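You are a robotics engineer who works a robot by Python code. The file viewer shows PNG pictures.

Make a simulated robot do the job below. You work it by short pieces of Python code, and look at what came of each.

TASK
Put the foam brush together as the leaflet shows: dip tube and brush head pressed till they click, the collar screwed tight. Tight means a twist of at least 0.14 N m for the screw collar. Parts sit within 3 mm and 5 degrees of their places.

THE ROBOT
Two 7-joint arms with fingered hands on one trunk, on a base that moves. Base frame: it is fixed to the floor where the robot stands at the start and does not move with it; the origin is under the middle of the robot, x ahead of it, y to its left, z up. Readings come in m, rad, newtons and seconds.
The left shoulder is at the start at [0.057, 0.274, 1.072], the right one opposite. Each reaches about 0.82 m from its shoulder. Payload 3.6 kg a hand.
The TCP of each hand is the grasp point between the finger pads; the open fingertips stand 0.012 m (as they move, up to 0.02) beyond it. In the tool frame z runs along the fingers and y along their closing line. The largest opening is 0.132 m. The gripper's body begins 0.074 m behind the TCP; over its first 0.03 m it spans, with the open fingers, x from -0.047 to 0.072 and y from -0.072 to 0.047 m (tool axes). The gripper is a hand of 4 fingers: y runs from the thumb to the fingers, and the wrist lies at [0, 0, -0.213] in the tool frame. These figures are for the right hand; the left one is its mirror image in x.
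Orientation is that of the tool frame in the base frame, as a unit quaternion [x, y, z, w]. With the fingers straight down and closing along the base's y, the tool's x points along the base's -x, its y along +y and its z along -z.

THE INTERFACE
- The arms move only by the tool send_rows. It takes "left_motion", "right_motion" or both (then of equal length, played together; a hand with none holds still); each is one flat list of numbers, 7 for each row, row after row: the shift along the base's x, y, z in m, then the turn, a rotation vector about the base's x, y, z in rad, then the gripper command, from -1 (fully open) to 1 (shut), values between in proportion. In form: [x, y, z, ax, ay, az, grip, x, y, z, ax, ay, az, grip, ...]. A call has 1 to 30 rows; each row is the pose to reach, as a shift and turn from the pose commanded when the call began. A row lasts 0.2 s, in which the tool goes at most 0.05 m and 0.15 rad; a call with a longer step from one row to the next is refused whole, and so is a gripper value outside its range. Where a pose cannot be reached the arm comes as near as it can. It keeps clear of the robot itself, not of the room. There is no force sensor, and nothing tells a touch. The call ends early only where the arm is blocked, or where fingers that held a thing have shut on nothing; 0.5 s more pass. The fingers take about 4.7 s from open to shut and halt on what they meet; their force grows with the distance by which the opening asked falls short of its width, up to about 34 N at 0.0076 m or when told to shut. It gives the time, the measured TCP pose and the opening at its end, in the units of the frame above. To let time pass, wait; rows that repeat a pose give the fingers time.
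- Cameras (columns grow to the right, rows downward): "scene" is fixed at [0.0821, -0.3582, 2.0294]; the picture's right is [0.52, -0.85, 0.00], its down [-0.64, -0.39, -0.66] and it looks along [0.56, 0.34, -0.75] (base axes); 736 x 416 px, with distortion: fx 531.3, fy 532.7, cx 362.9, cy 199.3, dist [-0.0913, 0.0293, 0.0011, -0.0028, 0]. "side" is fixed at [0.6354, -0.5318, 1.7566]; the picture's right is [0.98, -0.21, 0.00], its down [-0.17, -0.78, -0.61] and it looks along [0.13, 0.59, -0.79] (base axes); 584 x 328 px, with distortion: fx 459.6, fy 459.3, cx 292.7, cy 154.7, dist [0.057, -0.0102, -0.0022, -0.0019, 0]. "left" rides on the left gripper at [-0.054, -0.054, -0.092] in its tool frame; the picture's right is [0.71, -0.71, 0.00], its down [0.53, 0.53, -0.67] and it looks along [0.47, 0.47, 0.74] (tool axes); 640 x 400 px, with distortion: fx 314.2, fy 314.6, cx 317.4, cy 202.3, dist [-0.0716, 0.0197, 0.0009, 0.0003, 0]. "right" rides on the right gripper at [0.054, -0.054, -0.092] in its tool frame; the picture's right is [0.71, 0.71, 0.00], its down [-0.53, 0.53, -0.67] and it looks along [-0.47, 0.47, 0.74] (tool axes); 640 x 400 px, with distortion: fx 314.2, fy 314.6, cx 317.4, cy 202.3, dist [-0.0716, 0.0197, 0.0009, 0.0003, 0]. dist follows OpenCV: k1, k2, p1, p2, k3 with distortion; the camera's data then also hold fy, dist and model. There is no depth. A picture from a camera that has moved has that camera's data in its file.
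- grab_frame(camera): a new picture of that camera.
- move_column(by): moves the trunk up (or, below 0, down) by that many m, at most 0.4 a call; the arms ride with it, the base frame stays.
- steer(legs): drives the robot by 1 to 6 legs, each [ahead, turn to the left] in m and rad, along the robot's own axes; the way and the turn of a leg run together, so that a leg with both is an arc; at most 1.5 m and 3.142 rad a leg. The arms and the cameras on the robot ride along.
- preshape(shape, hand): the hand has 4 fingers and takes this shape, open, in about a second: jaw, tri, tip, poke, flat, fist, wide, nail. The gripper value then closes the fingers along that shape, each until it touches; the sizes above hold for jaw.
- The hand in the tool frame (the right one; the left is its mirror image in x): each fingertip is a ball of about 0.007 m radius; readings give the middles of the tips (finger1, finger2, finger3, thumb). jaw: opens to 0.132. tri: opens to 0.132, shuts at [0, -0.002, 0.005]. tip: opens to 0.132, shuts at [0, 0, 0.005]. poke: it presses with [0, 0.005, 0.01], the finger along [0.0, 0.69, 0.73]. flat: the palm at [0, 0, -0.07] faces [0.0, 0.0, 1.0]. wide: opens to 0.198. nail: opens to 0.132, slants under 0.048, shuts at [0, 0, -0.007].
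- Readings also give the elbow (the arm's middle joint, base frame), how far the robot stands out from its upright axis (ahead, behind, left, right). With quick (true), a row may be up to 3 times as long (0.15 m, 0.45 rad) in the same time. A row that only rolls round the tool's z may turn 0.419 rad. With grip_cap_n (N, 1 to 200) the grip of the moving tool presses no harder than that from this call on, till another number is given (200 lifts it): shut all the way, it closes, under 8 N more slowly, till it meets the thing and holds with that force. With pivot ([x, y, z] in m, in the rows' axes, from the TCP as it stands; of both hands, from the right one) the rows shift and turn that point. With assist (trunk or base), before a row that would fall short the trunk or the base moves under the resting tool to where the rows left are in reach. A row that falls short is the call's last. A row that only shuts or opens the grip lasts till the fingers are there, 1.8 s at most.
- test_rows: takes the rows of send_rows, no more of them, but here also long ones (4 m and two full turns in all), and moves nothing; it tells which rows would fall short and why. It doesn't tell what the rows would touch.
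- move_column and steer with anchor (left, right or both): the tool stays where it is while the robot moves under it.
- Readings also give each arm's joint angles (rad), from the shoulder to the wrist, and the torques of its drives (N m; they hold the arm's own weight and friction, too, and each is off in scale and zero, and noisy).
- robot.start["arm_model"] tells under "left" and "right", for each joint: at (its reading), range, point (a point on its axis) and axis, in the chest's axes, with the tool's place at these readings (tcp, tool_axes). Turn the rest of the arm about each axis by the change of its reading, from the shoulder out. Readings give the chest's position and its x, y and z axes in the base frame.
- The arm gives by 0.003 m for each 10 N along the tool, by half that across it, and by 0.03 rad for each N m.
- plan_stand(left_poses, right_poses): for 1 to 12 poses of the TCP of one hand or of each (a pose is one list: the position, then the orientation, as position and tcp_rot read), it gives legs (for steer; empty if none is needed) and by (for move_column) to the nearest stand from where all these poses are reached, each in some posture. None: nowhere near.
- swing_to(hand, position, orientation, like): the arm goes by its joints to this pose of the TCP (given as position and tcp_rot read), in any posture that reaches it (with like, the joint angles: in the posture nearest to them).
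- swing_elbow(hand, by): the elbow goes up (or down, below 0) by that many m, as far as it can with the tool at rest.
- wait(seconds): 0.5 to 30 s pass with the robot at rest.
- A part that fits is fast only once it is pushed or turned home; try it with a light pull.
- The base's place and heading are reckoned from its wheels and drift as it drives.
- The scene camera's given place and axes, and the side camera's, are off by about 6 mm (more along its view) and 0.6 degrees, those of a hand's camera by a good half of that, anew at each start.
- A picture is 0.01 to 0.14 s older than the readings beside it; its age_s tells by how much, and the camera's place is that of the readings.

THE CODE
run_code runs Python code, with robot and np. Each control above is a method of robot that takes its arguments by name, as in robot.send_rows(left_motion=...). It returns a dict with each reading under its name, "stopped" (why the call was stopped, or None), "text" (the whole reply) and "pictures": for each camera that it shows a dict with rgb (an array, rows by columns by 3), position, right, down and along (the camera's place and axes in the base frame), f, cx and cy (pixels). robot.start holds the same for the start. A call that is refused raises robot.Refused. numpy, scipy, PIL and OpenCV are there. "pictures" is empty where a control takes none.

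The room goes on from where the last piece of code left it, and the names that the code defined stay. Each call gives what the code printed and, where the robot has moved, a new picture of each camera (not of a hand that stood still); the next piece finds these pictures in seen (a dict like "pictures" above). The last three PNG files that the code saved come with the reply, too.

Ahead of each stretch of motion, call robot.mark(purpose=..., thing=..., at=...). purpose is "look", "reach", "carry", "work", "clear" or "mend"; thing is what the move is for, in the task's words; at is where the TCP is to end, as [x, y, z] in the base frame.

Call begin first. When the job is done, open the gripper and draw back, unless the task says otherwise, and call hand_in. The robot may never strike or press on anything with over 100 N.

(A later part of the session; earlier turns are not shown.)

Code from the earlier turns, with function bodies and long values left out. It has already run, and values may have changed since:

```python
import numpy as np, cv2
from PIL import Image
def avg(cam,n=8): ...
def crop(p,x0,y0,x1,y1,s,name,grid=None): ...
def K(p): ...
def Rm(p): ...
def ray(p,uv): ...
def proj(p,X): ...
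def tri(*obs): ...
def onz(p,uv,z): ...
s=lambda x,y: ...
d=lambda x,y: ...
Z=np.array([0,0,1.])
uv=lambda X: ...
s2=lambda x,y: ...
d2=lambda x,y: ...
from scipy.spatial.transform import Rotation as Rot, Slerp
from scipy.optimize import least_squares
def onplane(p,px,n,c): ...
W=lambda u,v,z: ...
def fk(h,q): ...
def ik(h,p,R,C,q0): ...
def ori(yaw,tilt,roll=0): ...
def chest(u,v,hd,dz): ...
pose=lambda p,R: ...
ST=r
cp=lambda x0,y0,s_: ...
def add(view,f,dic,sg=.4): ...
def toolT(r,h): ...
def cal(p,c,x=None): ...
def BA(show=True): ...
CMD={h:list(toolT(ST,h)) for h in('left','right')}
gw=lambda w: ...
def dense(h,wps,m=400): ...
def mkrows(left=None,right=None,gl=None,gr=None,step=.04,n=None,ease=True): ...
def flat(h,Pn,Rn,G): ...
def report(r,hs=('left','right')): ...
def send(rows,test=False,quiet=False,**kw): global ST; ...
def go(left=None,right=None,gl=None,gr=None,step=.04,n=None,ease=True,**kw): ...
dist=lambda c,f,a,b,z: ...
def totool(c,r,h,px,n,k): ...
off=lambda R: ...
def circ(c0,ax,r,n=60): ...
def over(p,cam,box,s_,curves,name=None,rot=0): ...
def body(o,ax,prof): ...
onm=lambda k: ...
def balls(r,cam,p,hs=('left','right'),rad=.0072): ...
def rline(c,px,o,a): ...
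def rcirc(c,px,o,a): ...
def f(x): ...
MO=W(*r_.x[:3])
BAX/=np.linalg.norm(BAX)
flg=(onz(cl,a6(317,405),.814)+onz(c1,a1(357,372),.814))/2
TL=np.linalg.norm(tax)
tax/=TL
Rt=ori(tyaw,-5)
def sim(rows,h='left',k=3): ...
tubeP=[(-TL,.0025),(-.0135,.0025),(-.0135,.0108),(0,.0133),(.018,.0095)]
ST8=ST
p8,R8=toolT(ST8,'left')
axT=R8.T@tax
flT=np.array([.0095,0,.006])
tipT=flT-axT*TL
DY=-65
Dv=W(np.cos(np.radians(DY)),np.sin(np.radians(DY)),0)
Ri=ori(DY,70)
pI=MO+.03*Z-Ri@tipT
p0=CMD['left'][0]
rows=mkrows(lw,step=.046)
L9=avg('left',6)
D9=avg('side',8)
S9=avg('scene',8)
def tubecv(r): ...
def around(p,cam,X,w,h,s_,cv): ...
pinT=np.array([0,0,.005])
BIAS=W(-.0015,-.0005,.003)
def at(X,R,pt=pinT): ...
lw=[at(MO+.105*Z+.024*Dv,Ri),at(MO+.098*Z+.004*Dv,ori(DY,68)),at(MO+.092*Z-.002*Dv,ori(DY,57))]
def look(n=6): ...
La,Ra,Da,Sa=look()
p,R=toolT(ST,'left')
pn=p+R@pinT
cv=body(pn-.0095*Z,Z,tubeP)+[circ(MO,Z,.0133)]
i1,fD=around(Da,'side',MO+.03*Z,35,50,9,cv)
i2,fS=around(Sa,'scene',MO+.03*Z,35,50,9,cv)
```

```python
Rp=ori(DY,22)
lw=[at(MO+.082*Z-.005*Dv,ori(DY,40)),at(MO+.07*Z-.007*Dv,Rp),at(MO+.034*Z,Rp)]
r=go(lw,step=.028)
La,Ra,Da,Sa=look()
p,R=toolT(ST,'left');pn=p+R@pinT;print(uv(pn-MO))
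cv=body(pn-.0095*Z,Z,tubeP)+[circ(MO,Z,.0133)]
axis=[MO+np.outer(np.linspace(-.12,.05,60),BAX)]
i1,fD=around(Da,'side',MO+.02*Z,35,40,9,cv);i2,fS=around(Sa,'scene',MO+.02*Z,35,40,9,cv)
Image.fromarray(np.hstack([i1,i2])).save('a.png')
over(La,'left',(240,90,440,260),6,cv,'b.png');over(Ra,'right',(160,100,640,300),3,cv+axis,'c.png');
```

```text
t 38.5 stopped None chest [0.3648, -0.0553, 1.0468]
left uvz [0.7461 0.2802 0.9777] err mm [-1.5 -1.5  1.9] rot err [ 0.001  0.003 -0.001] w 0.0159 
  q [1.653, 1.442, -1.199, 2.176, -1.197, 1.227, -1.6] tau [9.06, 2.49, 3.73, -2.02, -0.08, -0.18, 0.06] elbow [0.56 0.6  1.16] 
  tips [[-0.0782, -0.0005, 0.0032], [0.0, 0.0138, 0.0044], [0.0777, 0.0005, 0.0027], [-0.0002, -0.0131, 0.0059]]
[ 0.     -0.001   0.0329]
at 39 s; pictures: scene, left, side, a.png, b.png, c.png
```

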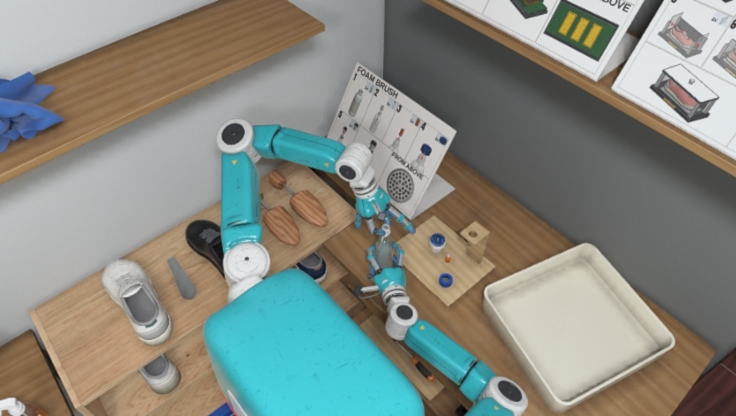

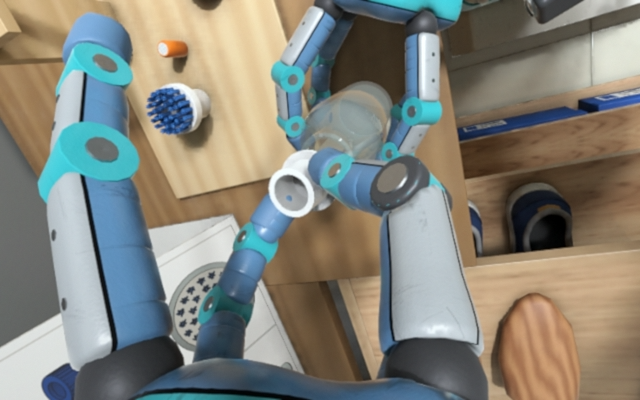

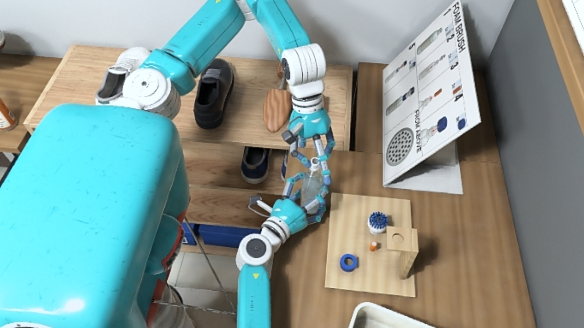

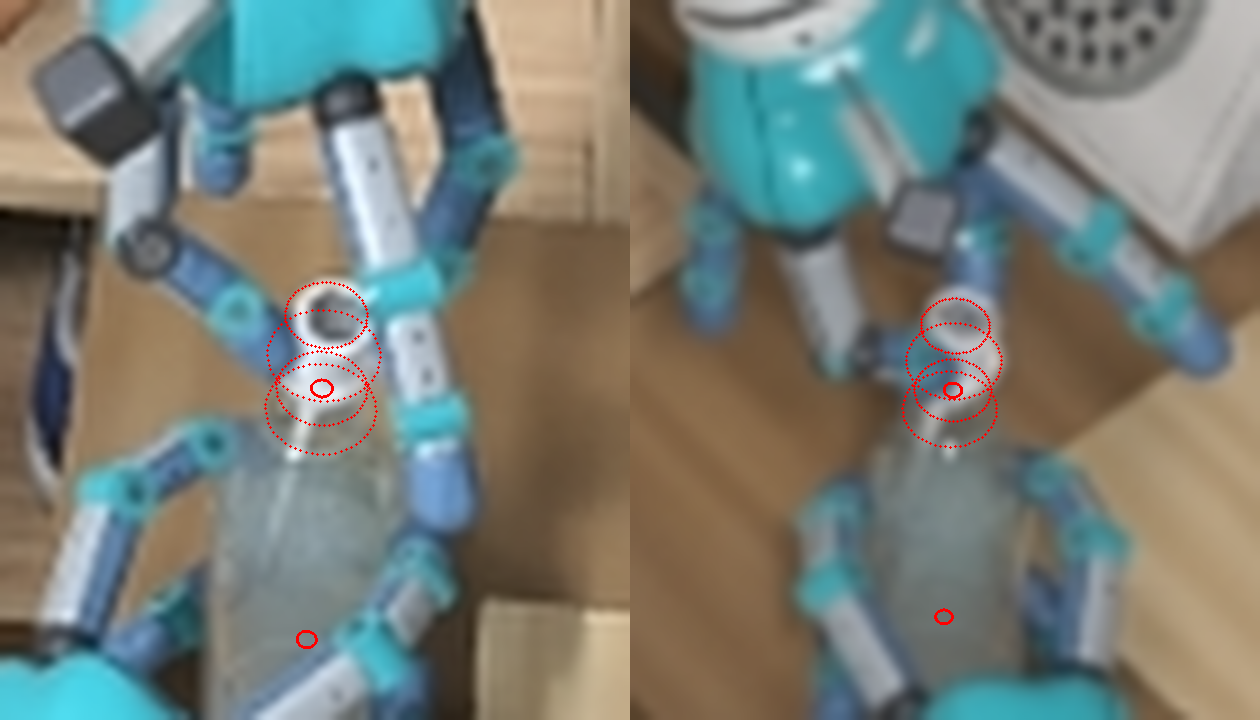

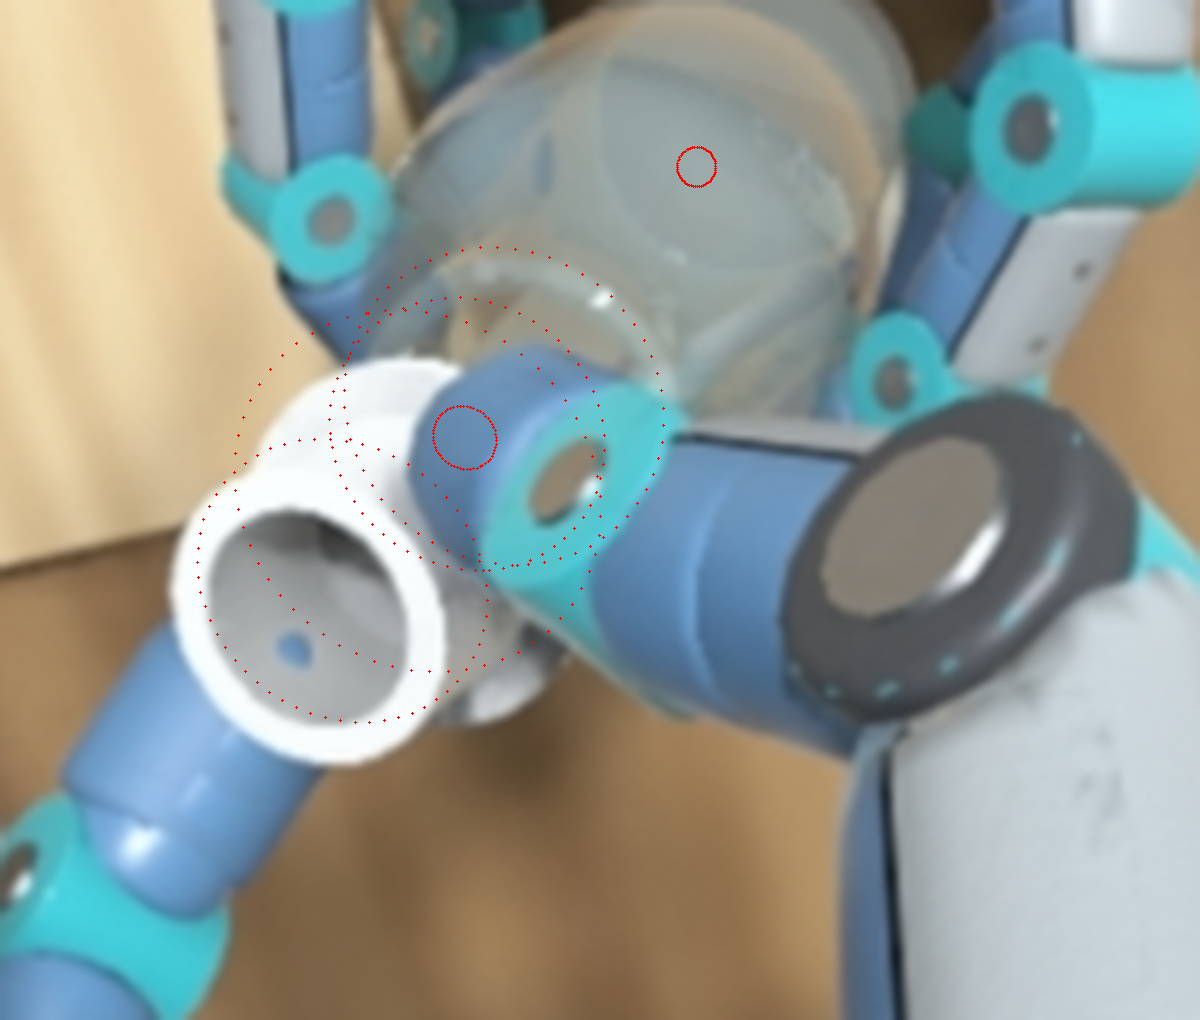

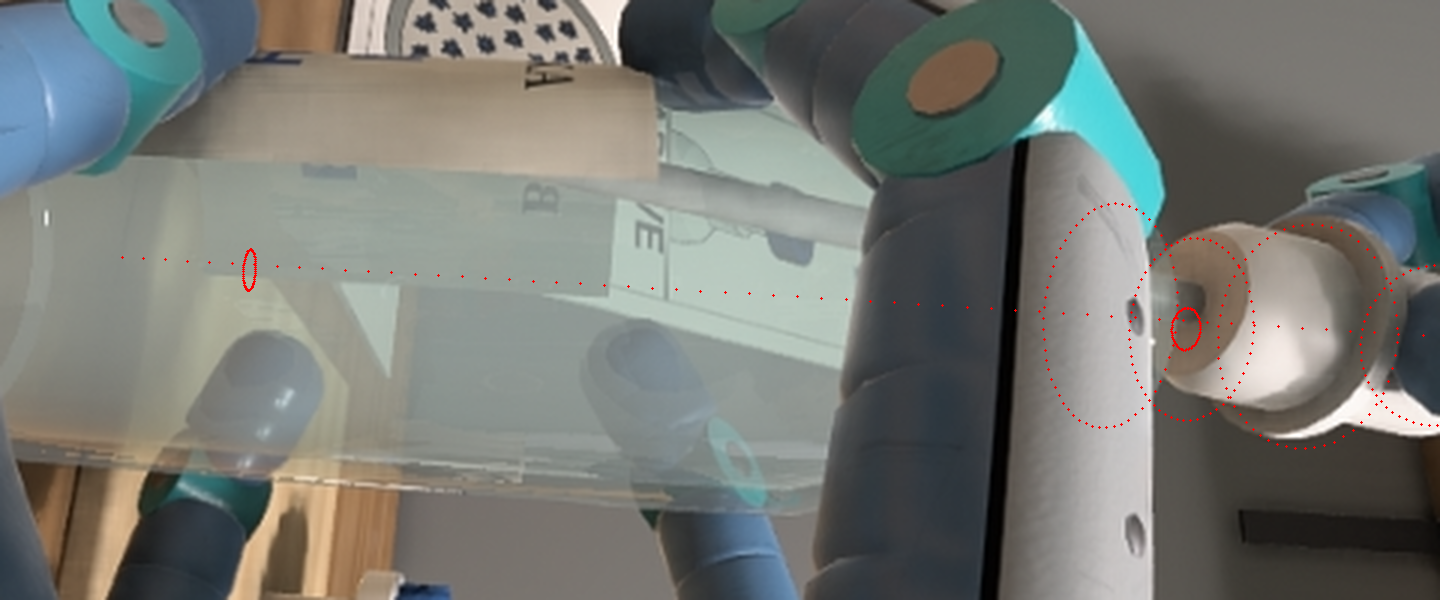

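```python
cl=cal(La,'left');cr=cal(Ra,'right');fL=cp(240,90,6);fR=cp(160,100,3)
ring=[fL(*a) for a in[(171,595),(200,505),(280,466),(380,520),(437,610),(440,700),(390,755),(330,766),(240,730),(190,665)]]
tl=[fR(*a) for a in[(670,188),(860,228),(1185,301)]]
def f(x):
    o=W(*x[:3]);a=W(x[3],x[4],1);a/=np.linalg.norm(a)
    return np.r_[[rcirc(cl,p,o+a*x[5],a)-x[6] for p in ring],[rline(cr,p,o,a) for p in tl],[rcirc(cl,fL(*p),o+a*.001,a)-.0127 for p in[(270,430),(330,378),(470,724),(540,690)]],
      [rcirc(cr,fR(*p),o,a)-.0127 for p in[(1290,437),(1325,216),(1398,300),(1235,420)]],rline(cr,fR(1186,304),o-a*x[7],np.cross(a,cr['along'])),(x[6]-.0092)*.5]*1e3
r_=least_squares(f,[.747,.2795,.964,0,-.1,.016,.0095,.013]);print(r_.x,r_.fun.round(1))
o=W(*r_.x[:3]);a=W(r_.x[3],r_.x[4],1);a/=np.linalg.norm(a)
print('plug bottom - mouth',uv(o-a*r_.x[7]-MO),'pinch pt on axis',uv(o+a*.0095-MO),'tilt',np.degrees(np.arccos(a[2])))
tubeP=[(-TL,.0025),(-.013,.0025),(-.013,.008),(-.010,.0105),(0,.0127),(r_.x[5],r_.x[6])]
cv=body(o,a,tubeP)+[circ(MO,Z,.0133),circ(MO,Z,.011)]
over(La,'left',(240,90,440,260),6,cv,'b.png');over(Ra,'right',(500,140,640,280),8,cv,'c.png');
```

```text
[ 0.7483  0.2814  0.9641  0.1998 -0.0523  0.0142  0.0103  0.0146] [-0.3 -0.5  0.1 -0.2  0.1  0.4  0.2  0.1  0.3  0.   0.3  0.1  0.7 -0.3
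  0.   1.   1.2  2.  -0.2 -0.2  1.5  0.   0.5]
plug bottom - mouth [-0.0014  0.0027  0.0097] pinch pt on axis [0.0033 0.0015 0.0332] tilt 11.67191470419524
at 39 s; pictures: b.png, c.png
```

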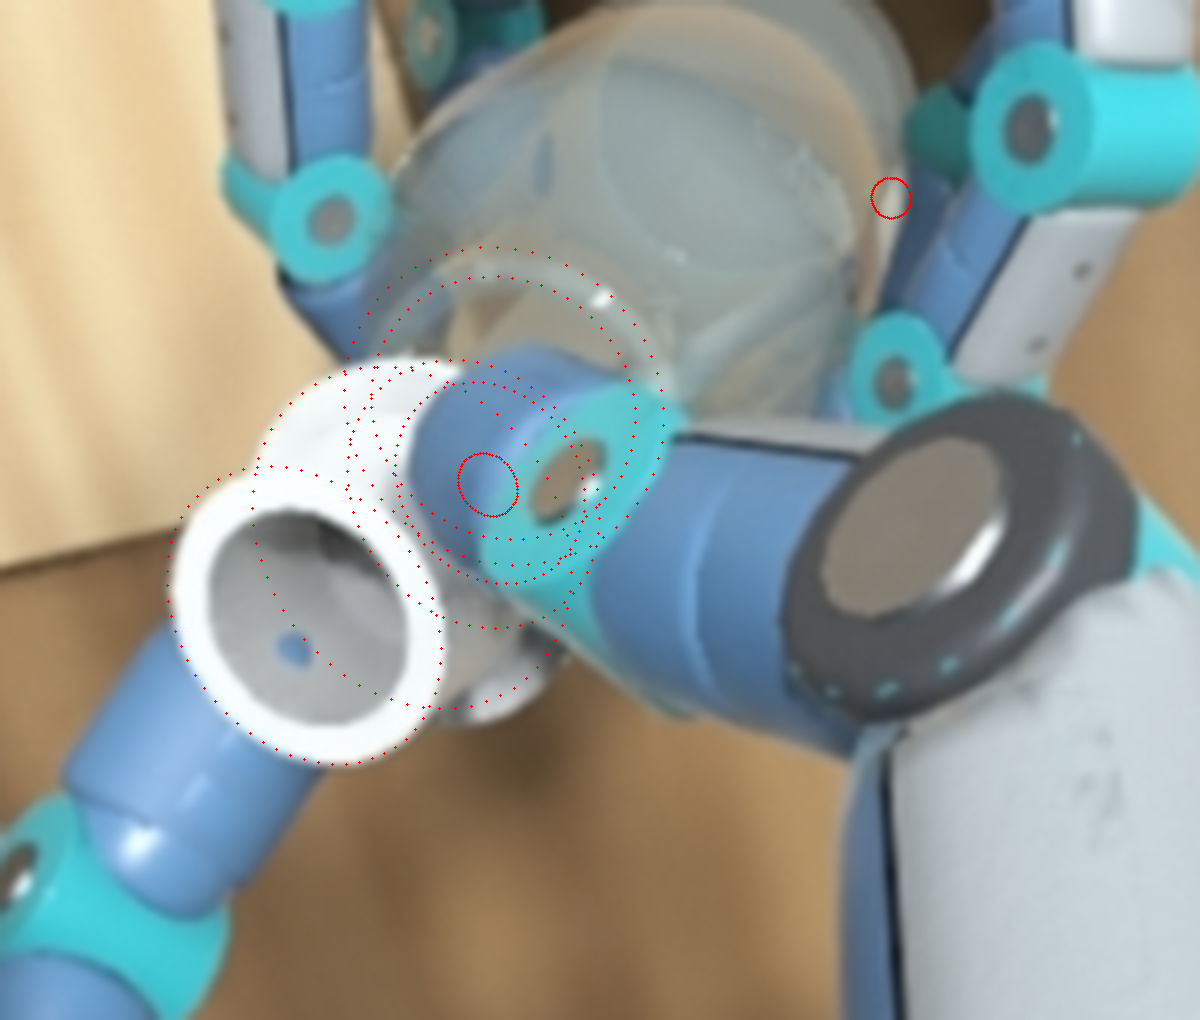

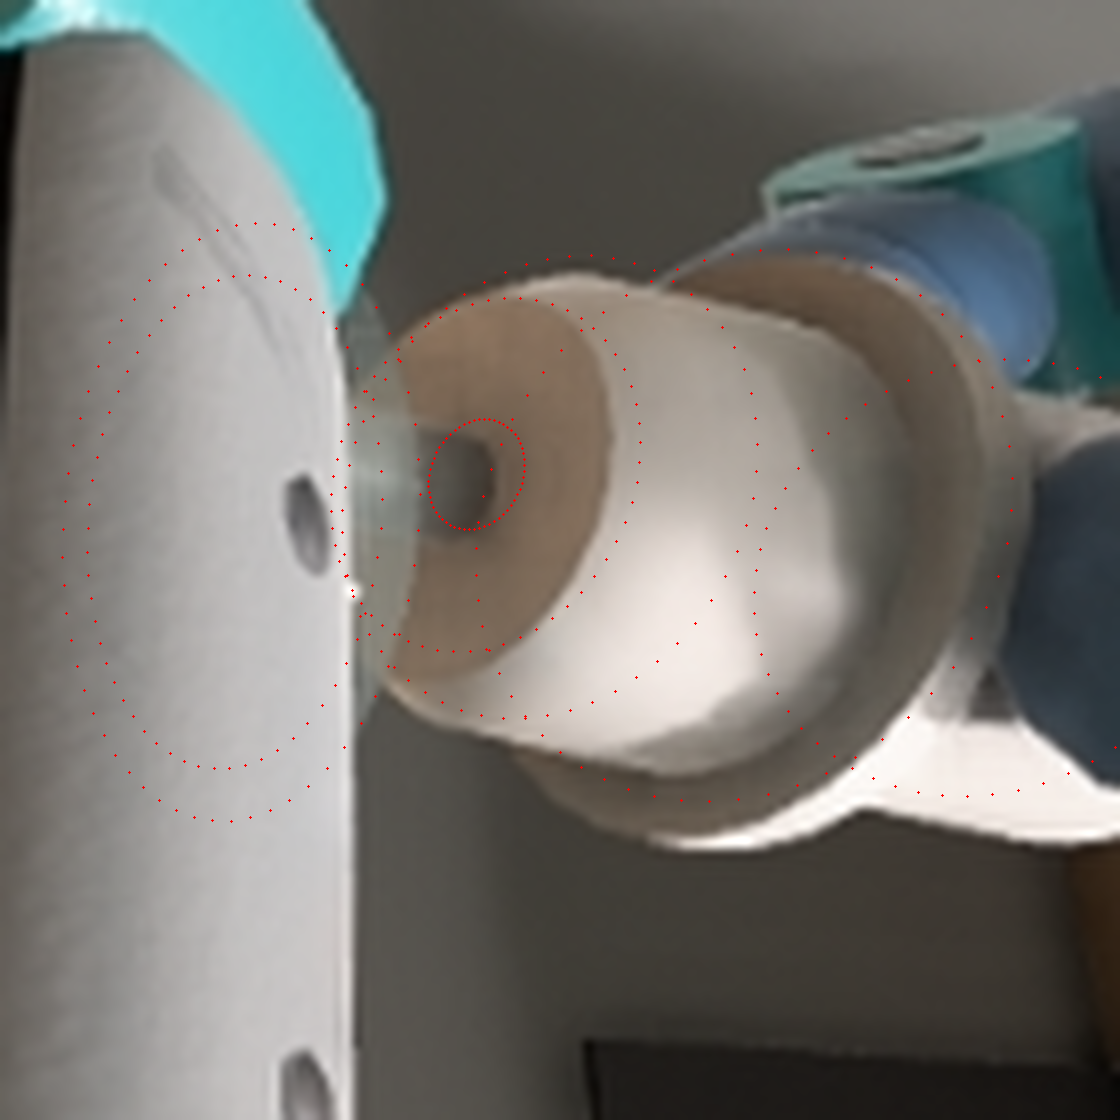

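```python
def pcirc(c,pxs,o,a,r):
    q=proj(c,circ(o,a,r,240));ctr=q.mean(0);out=[]
    for p in pxs:
        p=np.array(p);A=q[:-1];Bq=q[1:]-A;t=np.clip(((p-A)*Bq).sum(1)/(Bq*Bq).sum(1),0,1);N=A+Bq*t[:,None];dd=np.linalg.norm(N-p,axis=1);i=dd.argmin()
        nrm=np.array([Bq[i,1],-Bq[i,0]]);nrm*=np.sign(nrm@(N[i]-ctr));out.append(dd[i]*np.sign((p-N[i])@nrm))
    return np.array(out)
def pline(c,pxs,o,a,l=-.08):
    q=proj(c,o+np.outer(np.linspace(-.13,.03,60),a));out=[]
    for p in pxs:
        p=np.array(p);i=min(np.linalg.norm(q-p,axis=1).argmin(),len(q)-2);t=q[i+1]-q[i];t/=np.linalg.norm(t);e=p-q[i];out.append(t[0]*e[1]-t[1]*e[0])
    return np.array(out)
f8=cp(500,140,8);cd=cal(Da,'side');cs=cal(Sa,'scene')
pbR=[f8(*a) for a in[(430,318),(520,294),(590,340),(612,440),(580,565),(500,655),(420,680)]]
flR=[f8(*a) for a in[(700,277),(790,258),(900,305),(970,410),(975,550),(910,695),(790,800),(680,836),(560,805)]]
flL=[fL(*p) for p in[(270,430),(330,378),(470,724),(540,690)]]
def f(x):
    o=W(*x[:3]);a=W(x[3],x[4],1);a/=np.linalg.norm(a)
    return np.r_[pcirc(cl,ring,o+a*x[5],a,x[6]),pline(cr,tl[:2],o,a)*2,pcirc(cl,flL,o+a*.001,a,x[8]),pcirc(cr,flR,o-a*.001,a,x[8]),pcirc(cr,pbR,o-a*x[7],a,x[9]),
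      pline(cd,[fD(305,425),fD(290,465),fD(268,550),fD(330,318)],o,a)*2]
r_=least_squares(f,[.747,.2795,.964,0.05,-.1,.016,.0095,.013,.0133,.0085],x_scale=.01,diff_step=None);print(r_.x,r_.fun.round(1))
x=r_.x;o=W(*x[:3]);a=W(x[3],x[4],1);a/=np.linalg.norm(a)
print('plug bottom - mouth',uv(o-a*x[7]-MO),'pinch pt on axis',uv(o+a*.0095-MO),'tilt',np.degrees(np.arccos(a[2])),'tip',uv(o-a*TL-MO))
print('mouth resid L',pcirc(cl,[fL(*p) for p in[(400,292),(450,262),(520,254),(600,280),(655,340)]],MO,Z,.0133).round(1),'R',pcirc(cr,[f8(*p) for p in[(375,310),(410,400),(418,520),(400,630),(370,715)]],MO,Z,.0133).round(1))
```

```text
[ 0.7486  0.2812  0.9644  0.1345 -0.0908  0.015   0.01    0.0133  0.0131
  0.0086] [-1.2 -1.9 -0.9 -1.7  0.   2.2  2.1  1.3  0.3 -0.7 -1.  -0.3 -2.5 -1.7
  1.3  2.6 -2.7 -1.7 -1.8 -0.9 -0.3  0.4  1.5  2.9  3.1 -1.1 -0.6 -0.5
 -1.  -0.2  1.   2.1 -0.2 -0.7  0.5 -2.3]
plug bottom - mouth [-0.0001  0.0029  0.0111] pinch pt on axis [0.0029 0.0009 0.0336] tilt 9.216652376463282 tip [-0.0151  0.0131 -0.1005]
mouth resid L [-1.7 -1.4 -0.7  0.9  1.6] R [-0.3 -0.1 -0.2 -0.1  0.4]
at 39 s; pictures: none, as the robot has not moved
```

```python
p0=CMD['left'][0].copy()
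r=go([(p0+W(0,-.002,-.011),Rp),(p0+W(-.002,-.0008,-.020),Rp)],step=.005)
def chk(cv=[],n=5):
    global La,Ra,Da,Sa
    La,Ra,Da,Sa=look(n)
    cv=cv+[circ(MO,Z,.0133)]
    i1,_=around(Da,'side',MO+.01*Z,30,30,10,[]);i2,_=around(Sa,'scene',MO+.01*Z,30,30,10,[])
    Image.fromarray(np.hstack([i1,i2])).save('a.png')
    over(La,'left',(220,90,420,270),5,cv,'b.png');over(Ra,'right',(120,100,640,300),2.8,cv+axis,'c.png')
tubeP=[(-TL,.0025),(0,.0131),(.015,.0098)]
chk(body(MO+.001*Z,BAX,tubeP))
```

```text
t 40.4 stopped None chest [0.3647, -0.0554, 1.0468]
left uvz [0.7435 0.2796 0.9576] err mm [-2.1 -1.3  1.8] rot err [0.    0.001 0.   ] w 0.0159 
  q [1.613, 1.436, -1.215, 2.21, -1.248, 1.185, -1.581] tau [9.37, 2.01, 3.41, -1.61, 0.06, 0.17, 0.07] elbow [0.56 0.6  1.15] 
  tips [[-0.0782, -0.0005, 0.0032], [0.0, 0.0138, 0.0044], [0.0777, 0.0005, 0.0027], [-0.0002, -0.0131, 0.0059]]
at 40 s; pictures: scene, left, side, a.png, b.png, c.png
```

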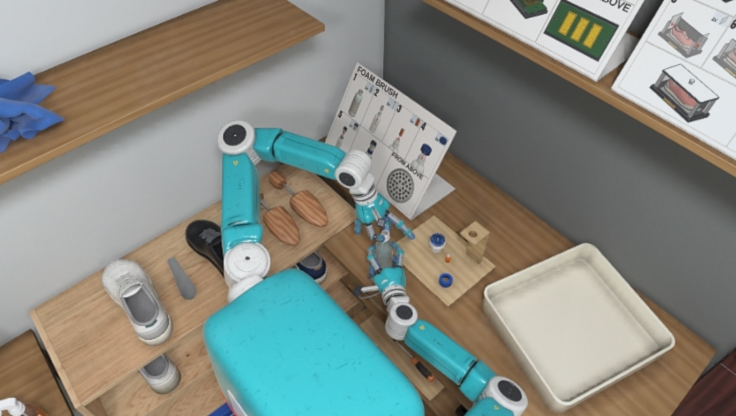

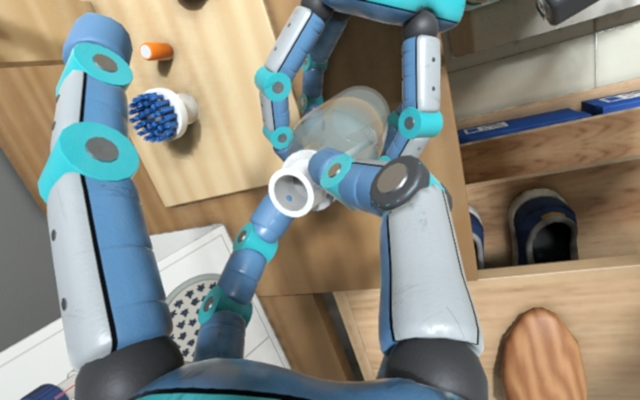

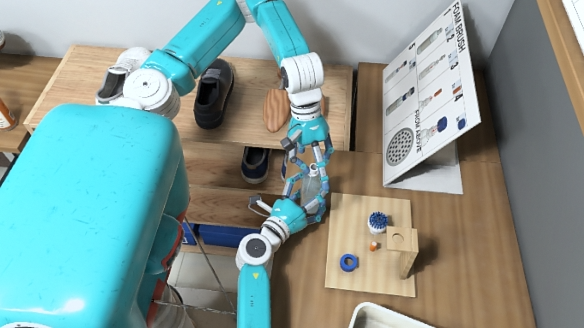

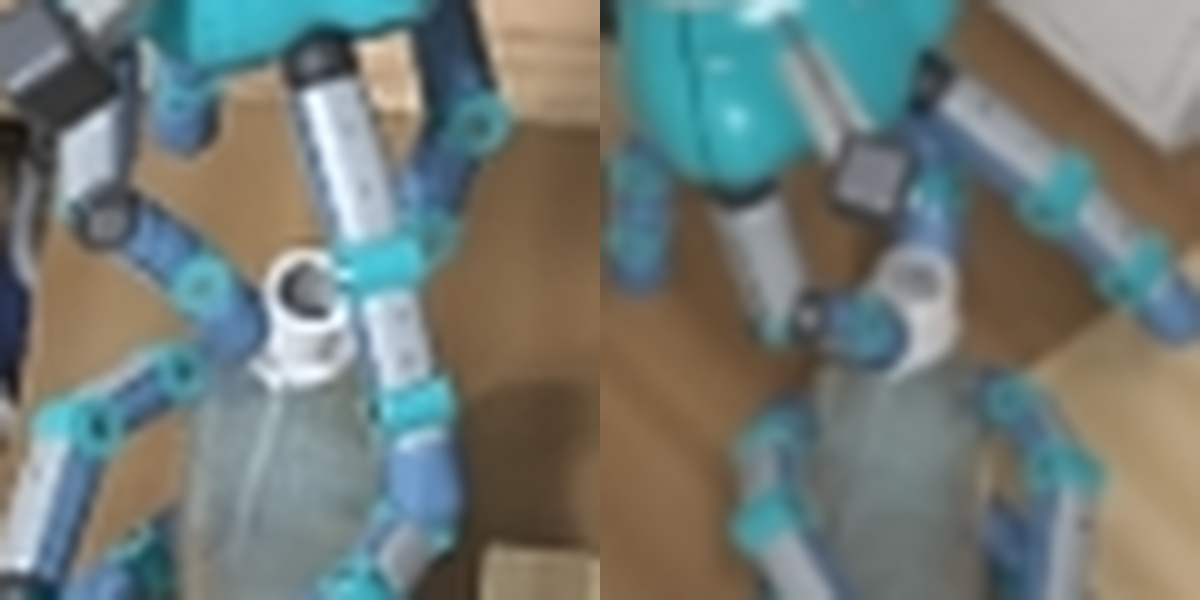

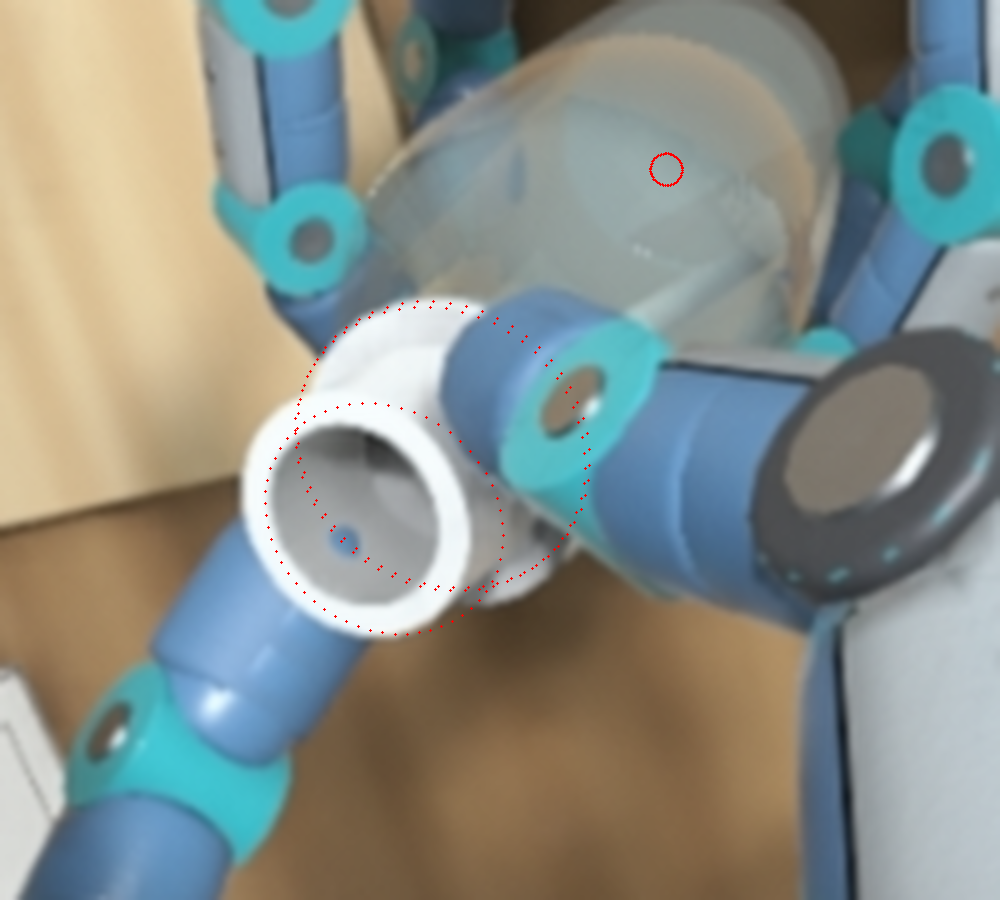

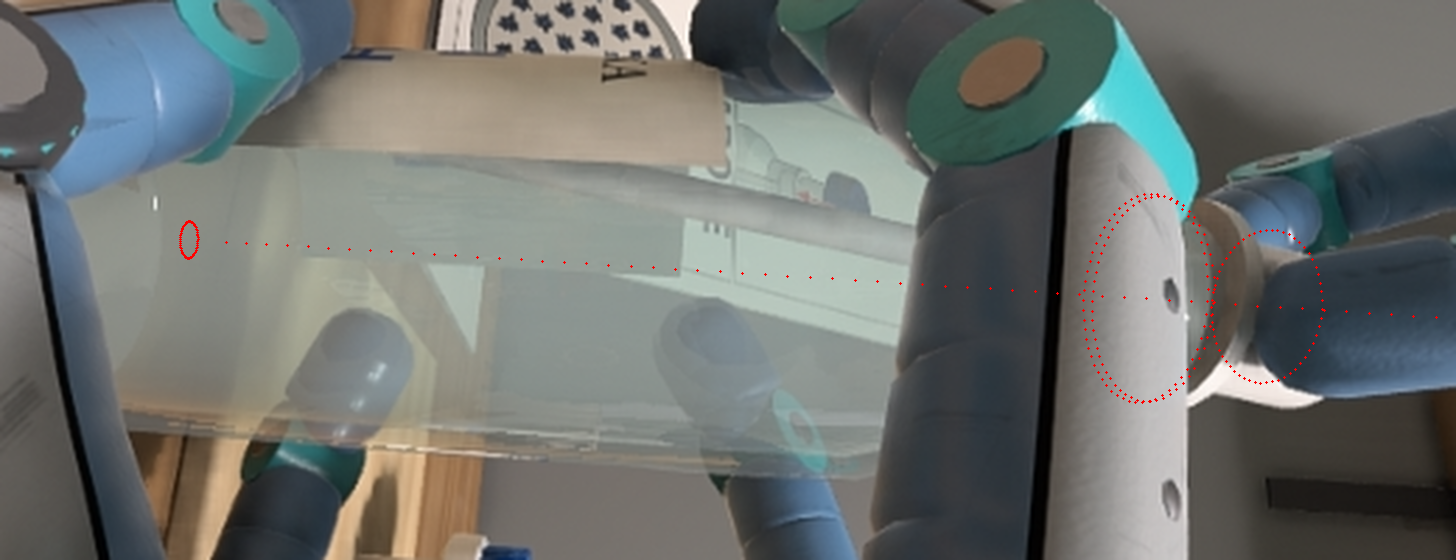

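```python
robot.mark(purpose="work",thing="dip tube",at=list(map(float,MO+.01*Z)))
pc=CMD['left'][0]+Rp@pinT
Rp2=ori(DY,27)
X1=pc-.002*Dv-.003*Z;X2=pc-.002*Dv-.009*Z
r=go([(X1-Rp2@pinT,Rp2),(X2-Rp2@pinT,Rp2)],n=6,ease=True)
report(r,['right'])
chk(body(MO+.001*Z,BAX,tubeP))
```

```text
t 42.1 stopped None chest [0.3643, -0.0554, 1.0469]
left uvz [0.7428 0.2811 0.9541] err mm [-1.8 -1.9  7.5] rot err [-0.002 -0.007 -0.001] w 0.0166 
  q [1.548, 1.504, -1.197, 2.251, -1.26, 1.068, -1.625] tau [5.14, 2.13, 1.01, -0.37, 0.13, 1.49, 0.13] elbow [0.54 0.61 1.14] 
  tips [[-0.0782, -0.0005, 0.0032], [0.0002, 0.0129, 0.0043], [0.0777, 0.0005, 0.0027], [-0.0002, -0.0131, 0.0059]]
t 42.1 stopped None chest [0.3643, -0.0554, 1.0469]
right uvz [0.7474 0.2816 0.8641] err mm [-1.1 -0.2  2.9] rot err [-0.003 -0.002  0.001] w 0.0629 
  q [1.084, 0.187, -1.344, 1.763, -0.37, -0.705, 2.157] tau [10.65, 1.21, 5.46, 2.72, -0.21, -0.19, -0.05] elbow [ 0.67 -0.19  0.89] 
  tips [[0.0343, -0.0002, 0.0051], [0.0, 0.035, 0.0049], [-0.0368, 0.0004, 0.0038], [0.0002, -0.0386, 0.0042]]
at 42 s; pictures: scene, left, side, a.png, b.png, c.png
```

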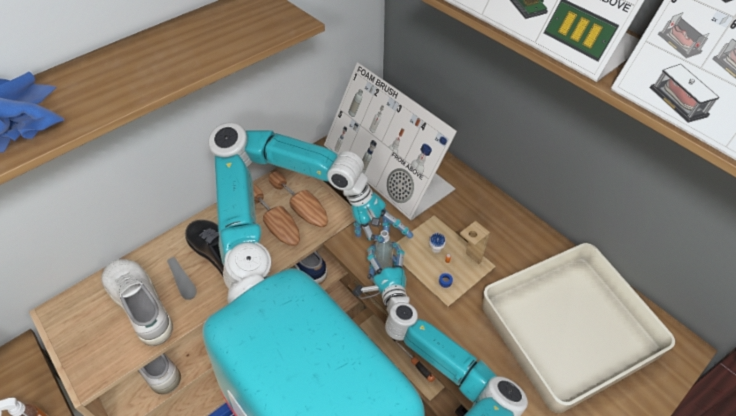

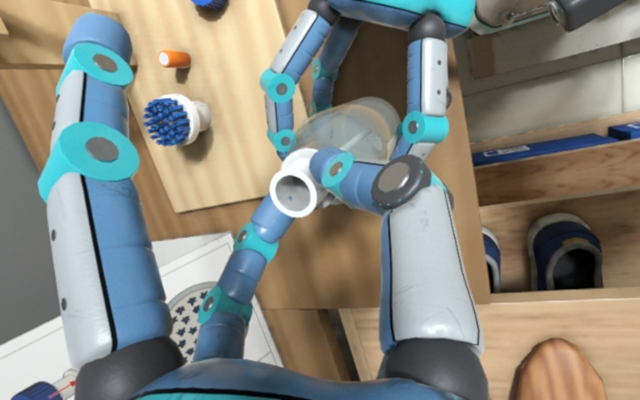

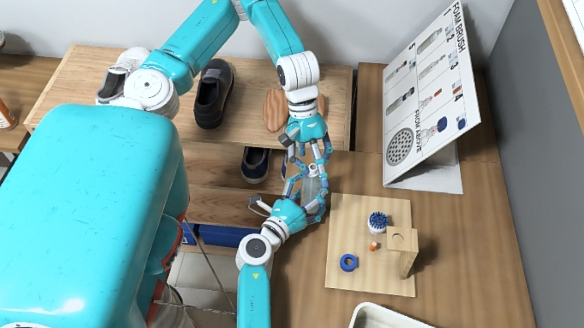

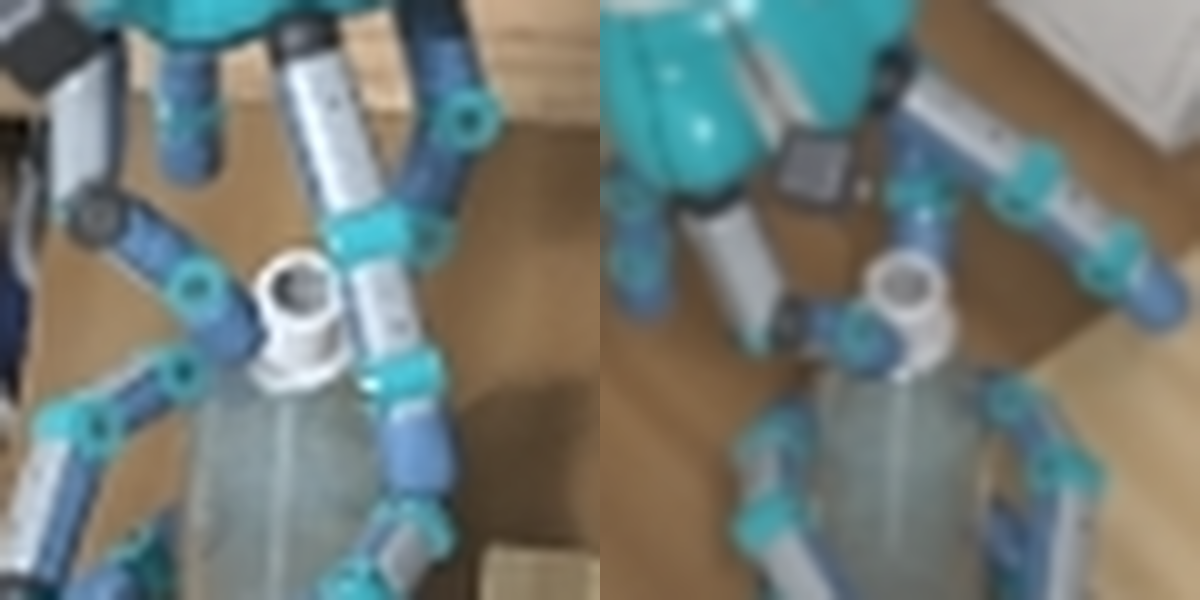

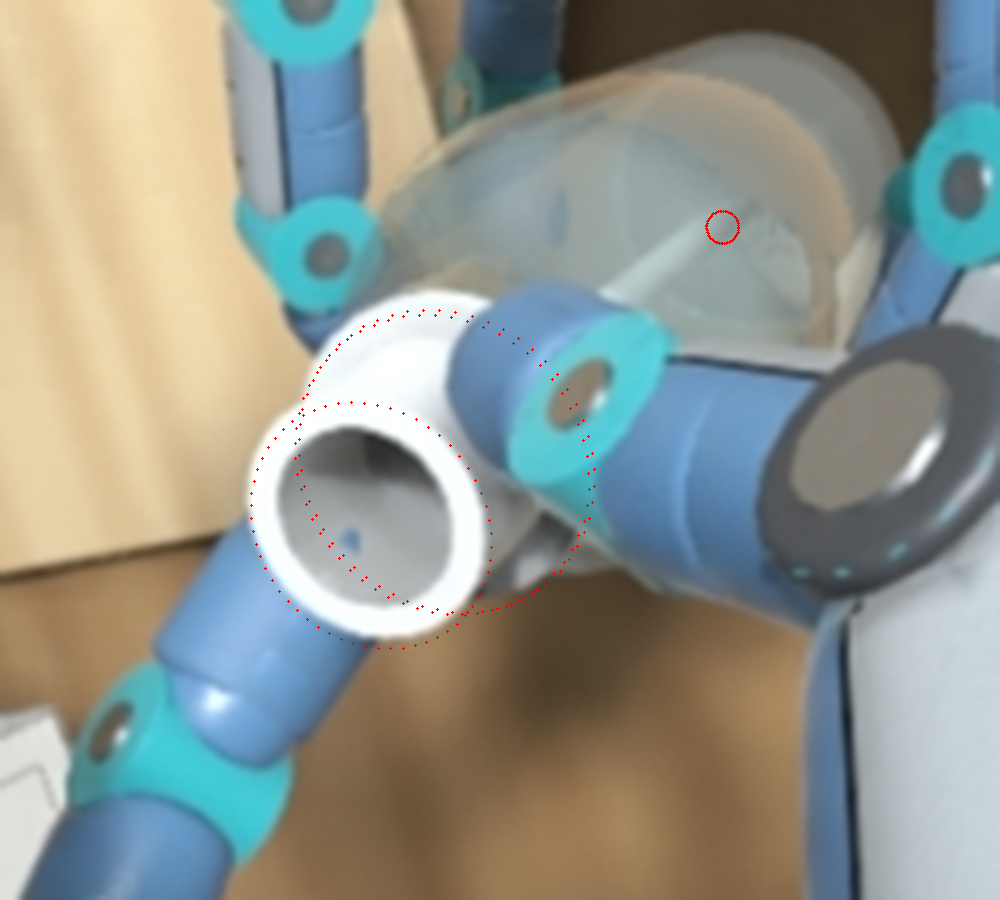

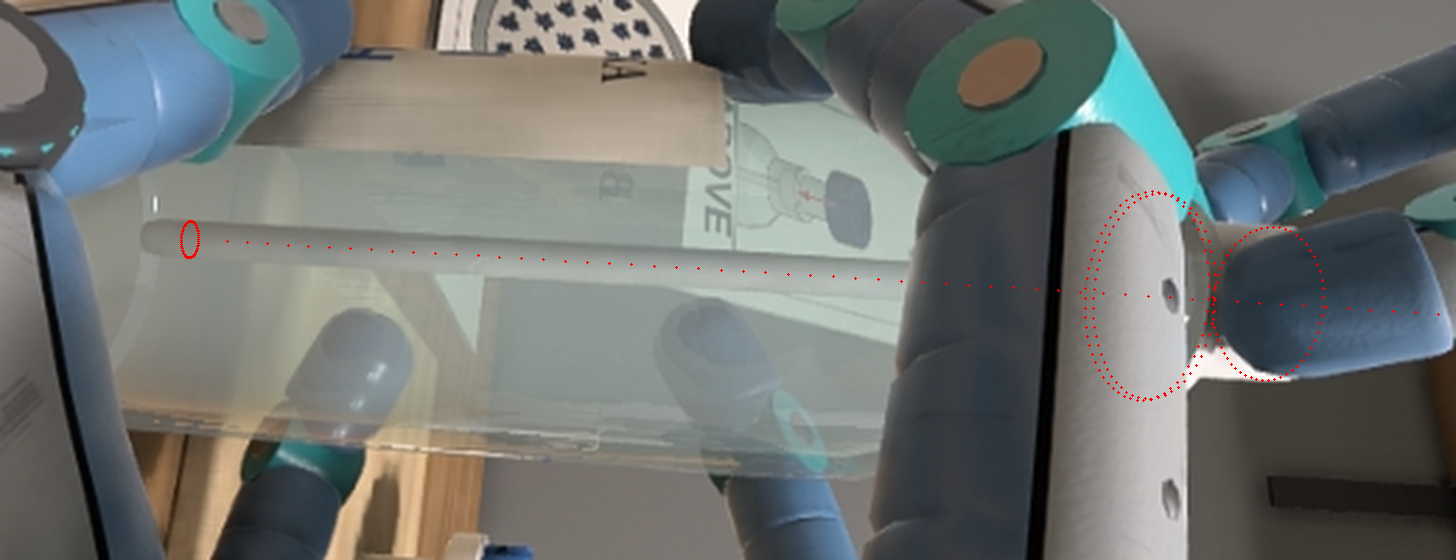

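```python
def jac(r,h):
    q=np.array(r[h+'_joint angles']);CRn=np.array(r['chest axes']).T;p,R,_=fk(h,q);J=[]
    for i in range(7):
        dq=q.copy();dq[i]+=1e-5;p2,R2,_=fk(h,dq);J.append(np.r_[uv(CRn@(p2-p)),uv(CRn@Rot.from_matrix(R2@R.T).as_rotvec())]/1e-5)
    return np.array(J)
SG=np.array([.5,.5,.25,.3,.1,.15,.05])
def force(r,h,tau0,tau=None):
    tau=np.array(r[h+'_joint torques']) if tau is None else tau
    J=jac(r,h)[:,:3];return np.linalg.lstsq(J/SG[:,None],(tau-tau0)/SG,rcond=None)[0].round(1)
t0=np.array([9.1,2.4,3.6,-1.8,0,-.2,.07])
print('force by hand',force(ST,'left',t0))
rr=robot.grab_frame(camera='right');print(rr['text'][:900])
Rpress=Ra
crop(Ra,520,150,600,260,9,'a.png',10)
```

```text
force by hand [-3.2  3.7 -6.9]
taken
at 42 s; pictures: a.png
```

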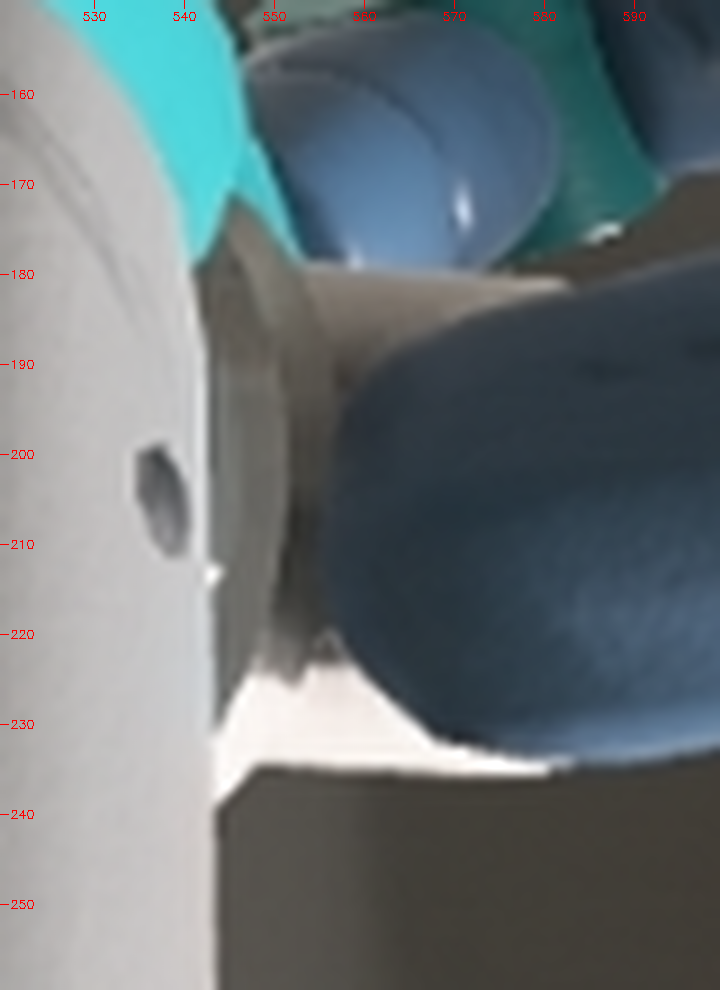

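```python
X3=X2+.001*Dv-.008*Z
r=go([(X3-Rp2@pinT,Rp2)],n=5,grip_cap_n=20)
print('force by hand',force(ST,'left',t0));report(r,['right'])
chk(body(MO+.001*Z,BAX,tubeP));crop(Ra,520,150,600,260,9,'a.png',10)
```

```text
t 43.6 stopped None chest [0.3638, -0.0552, 1.0464]
left uvz [0.7425 0.2804 0.9523] err mm [-2.5 -1.7 13.7] rot err [-0.006 -0.017  0.   ] w 0.0173 
  q [1.541, 1.504, -1.196, 2.257, -1.272, 1.059, -1.621] tau [-0.1, 0.87, -2.23, 0.5, -0.11, 2.54, 0.15] elbow [0.54 0.61 1.14] 
  tips [[-0.0765, 0.0009, 0.0037], [0.0, 0.0128, 0.0031], [0.0764, -0.0005, 0.0039], [0.0005, -0.012, 0.0044]]
force by hand [ -1.8   3.5 -18.4]
t 43.6 stopped None chest [0.3638, -0.0552, 1.0464]
right uvz [0.7479 0.2819 0.8639] err mm [-0.6  0.2  2.7] rot err [-0.001 -0.002  0.   ] w 0.0631 
  q [1.082, 0.187, -1.344, 1.761, -0.372, -0.702, 2.159] tau [11.79, -0.08, 5.53, 3.42, -0.27, 0.14, -0.09] elbow [ 0.67 -0.19  0.89] 
  tips [[0.0343, -0.0002, 0.0051], [0.0, 0.035, 0.0049], [-0.0368, 0.0004, 0.0038], [0.0002, -0.0386, 0.0042]]
at 44 s; pictures: scene, side, b.png, c.png, a.png
```

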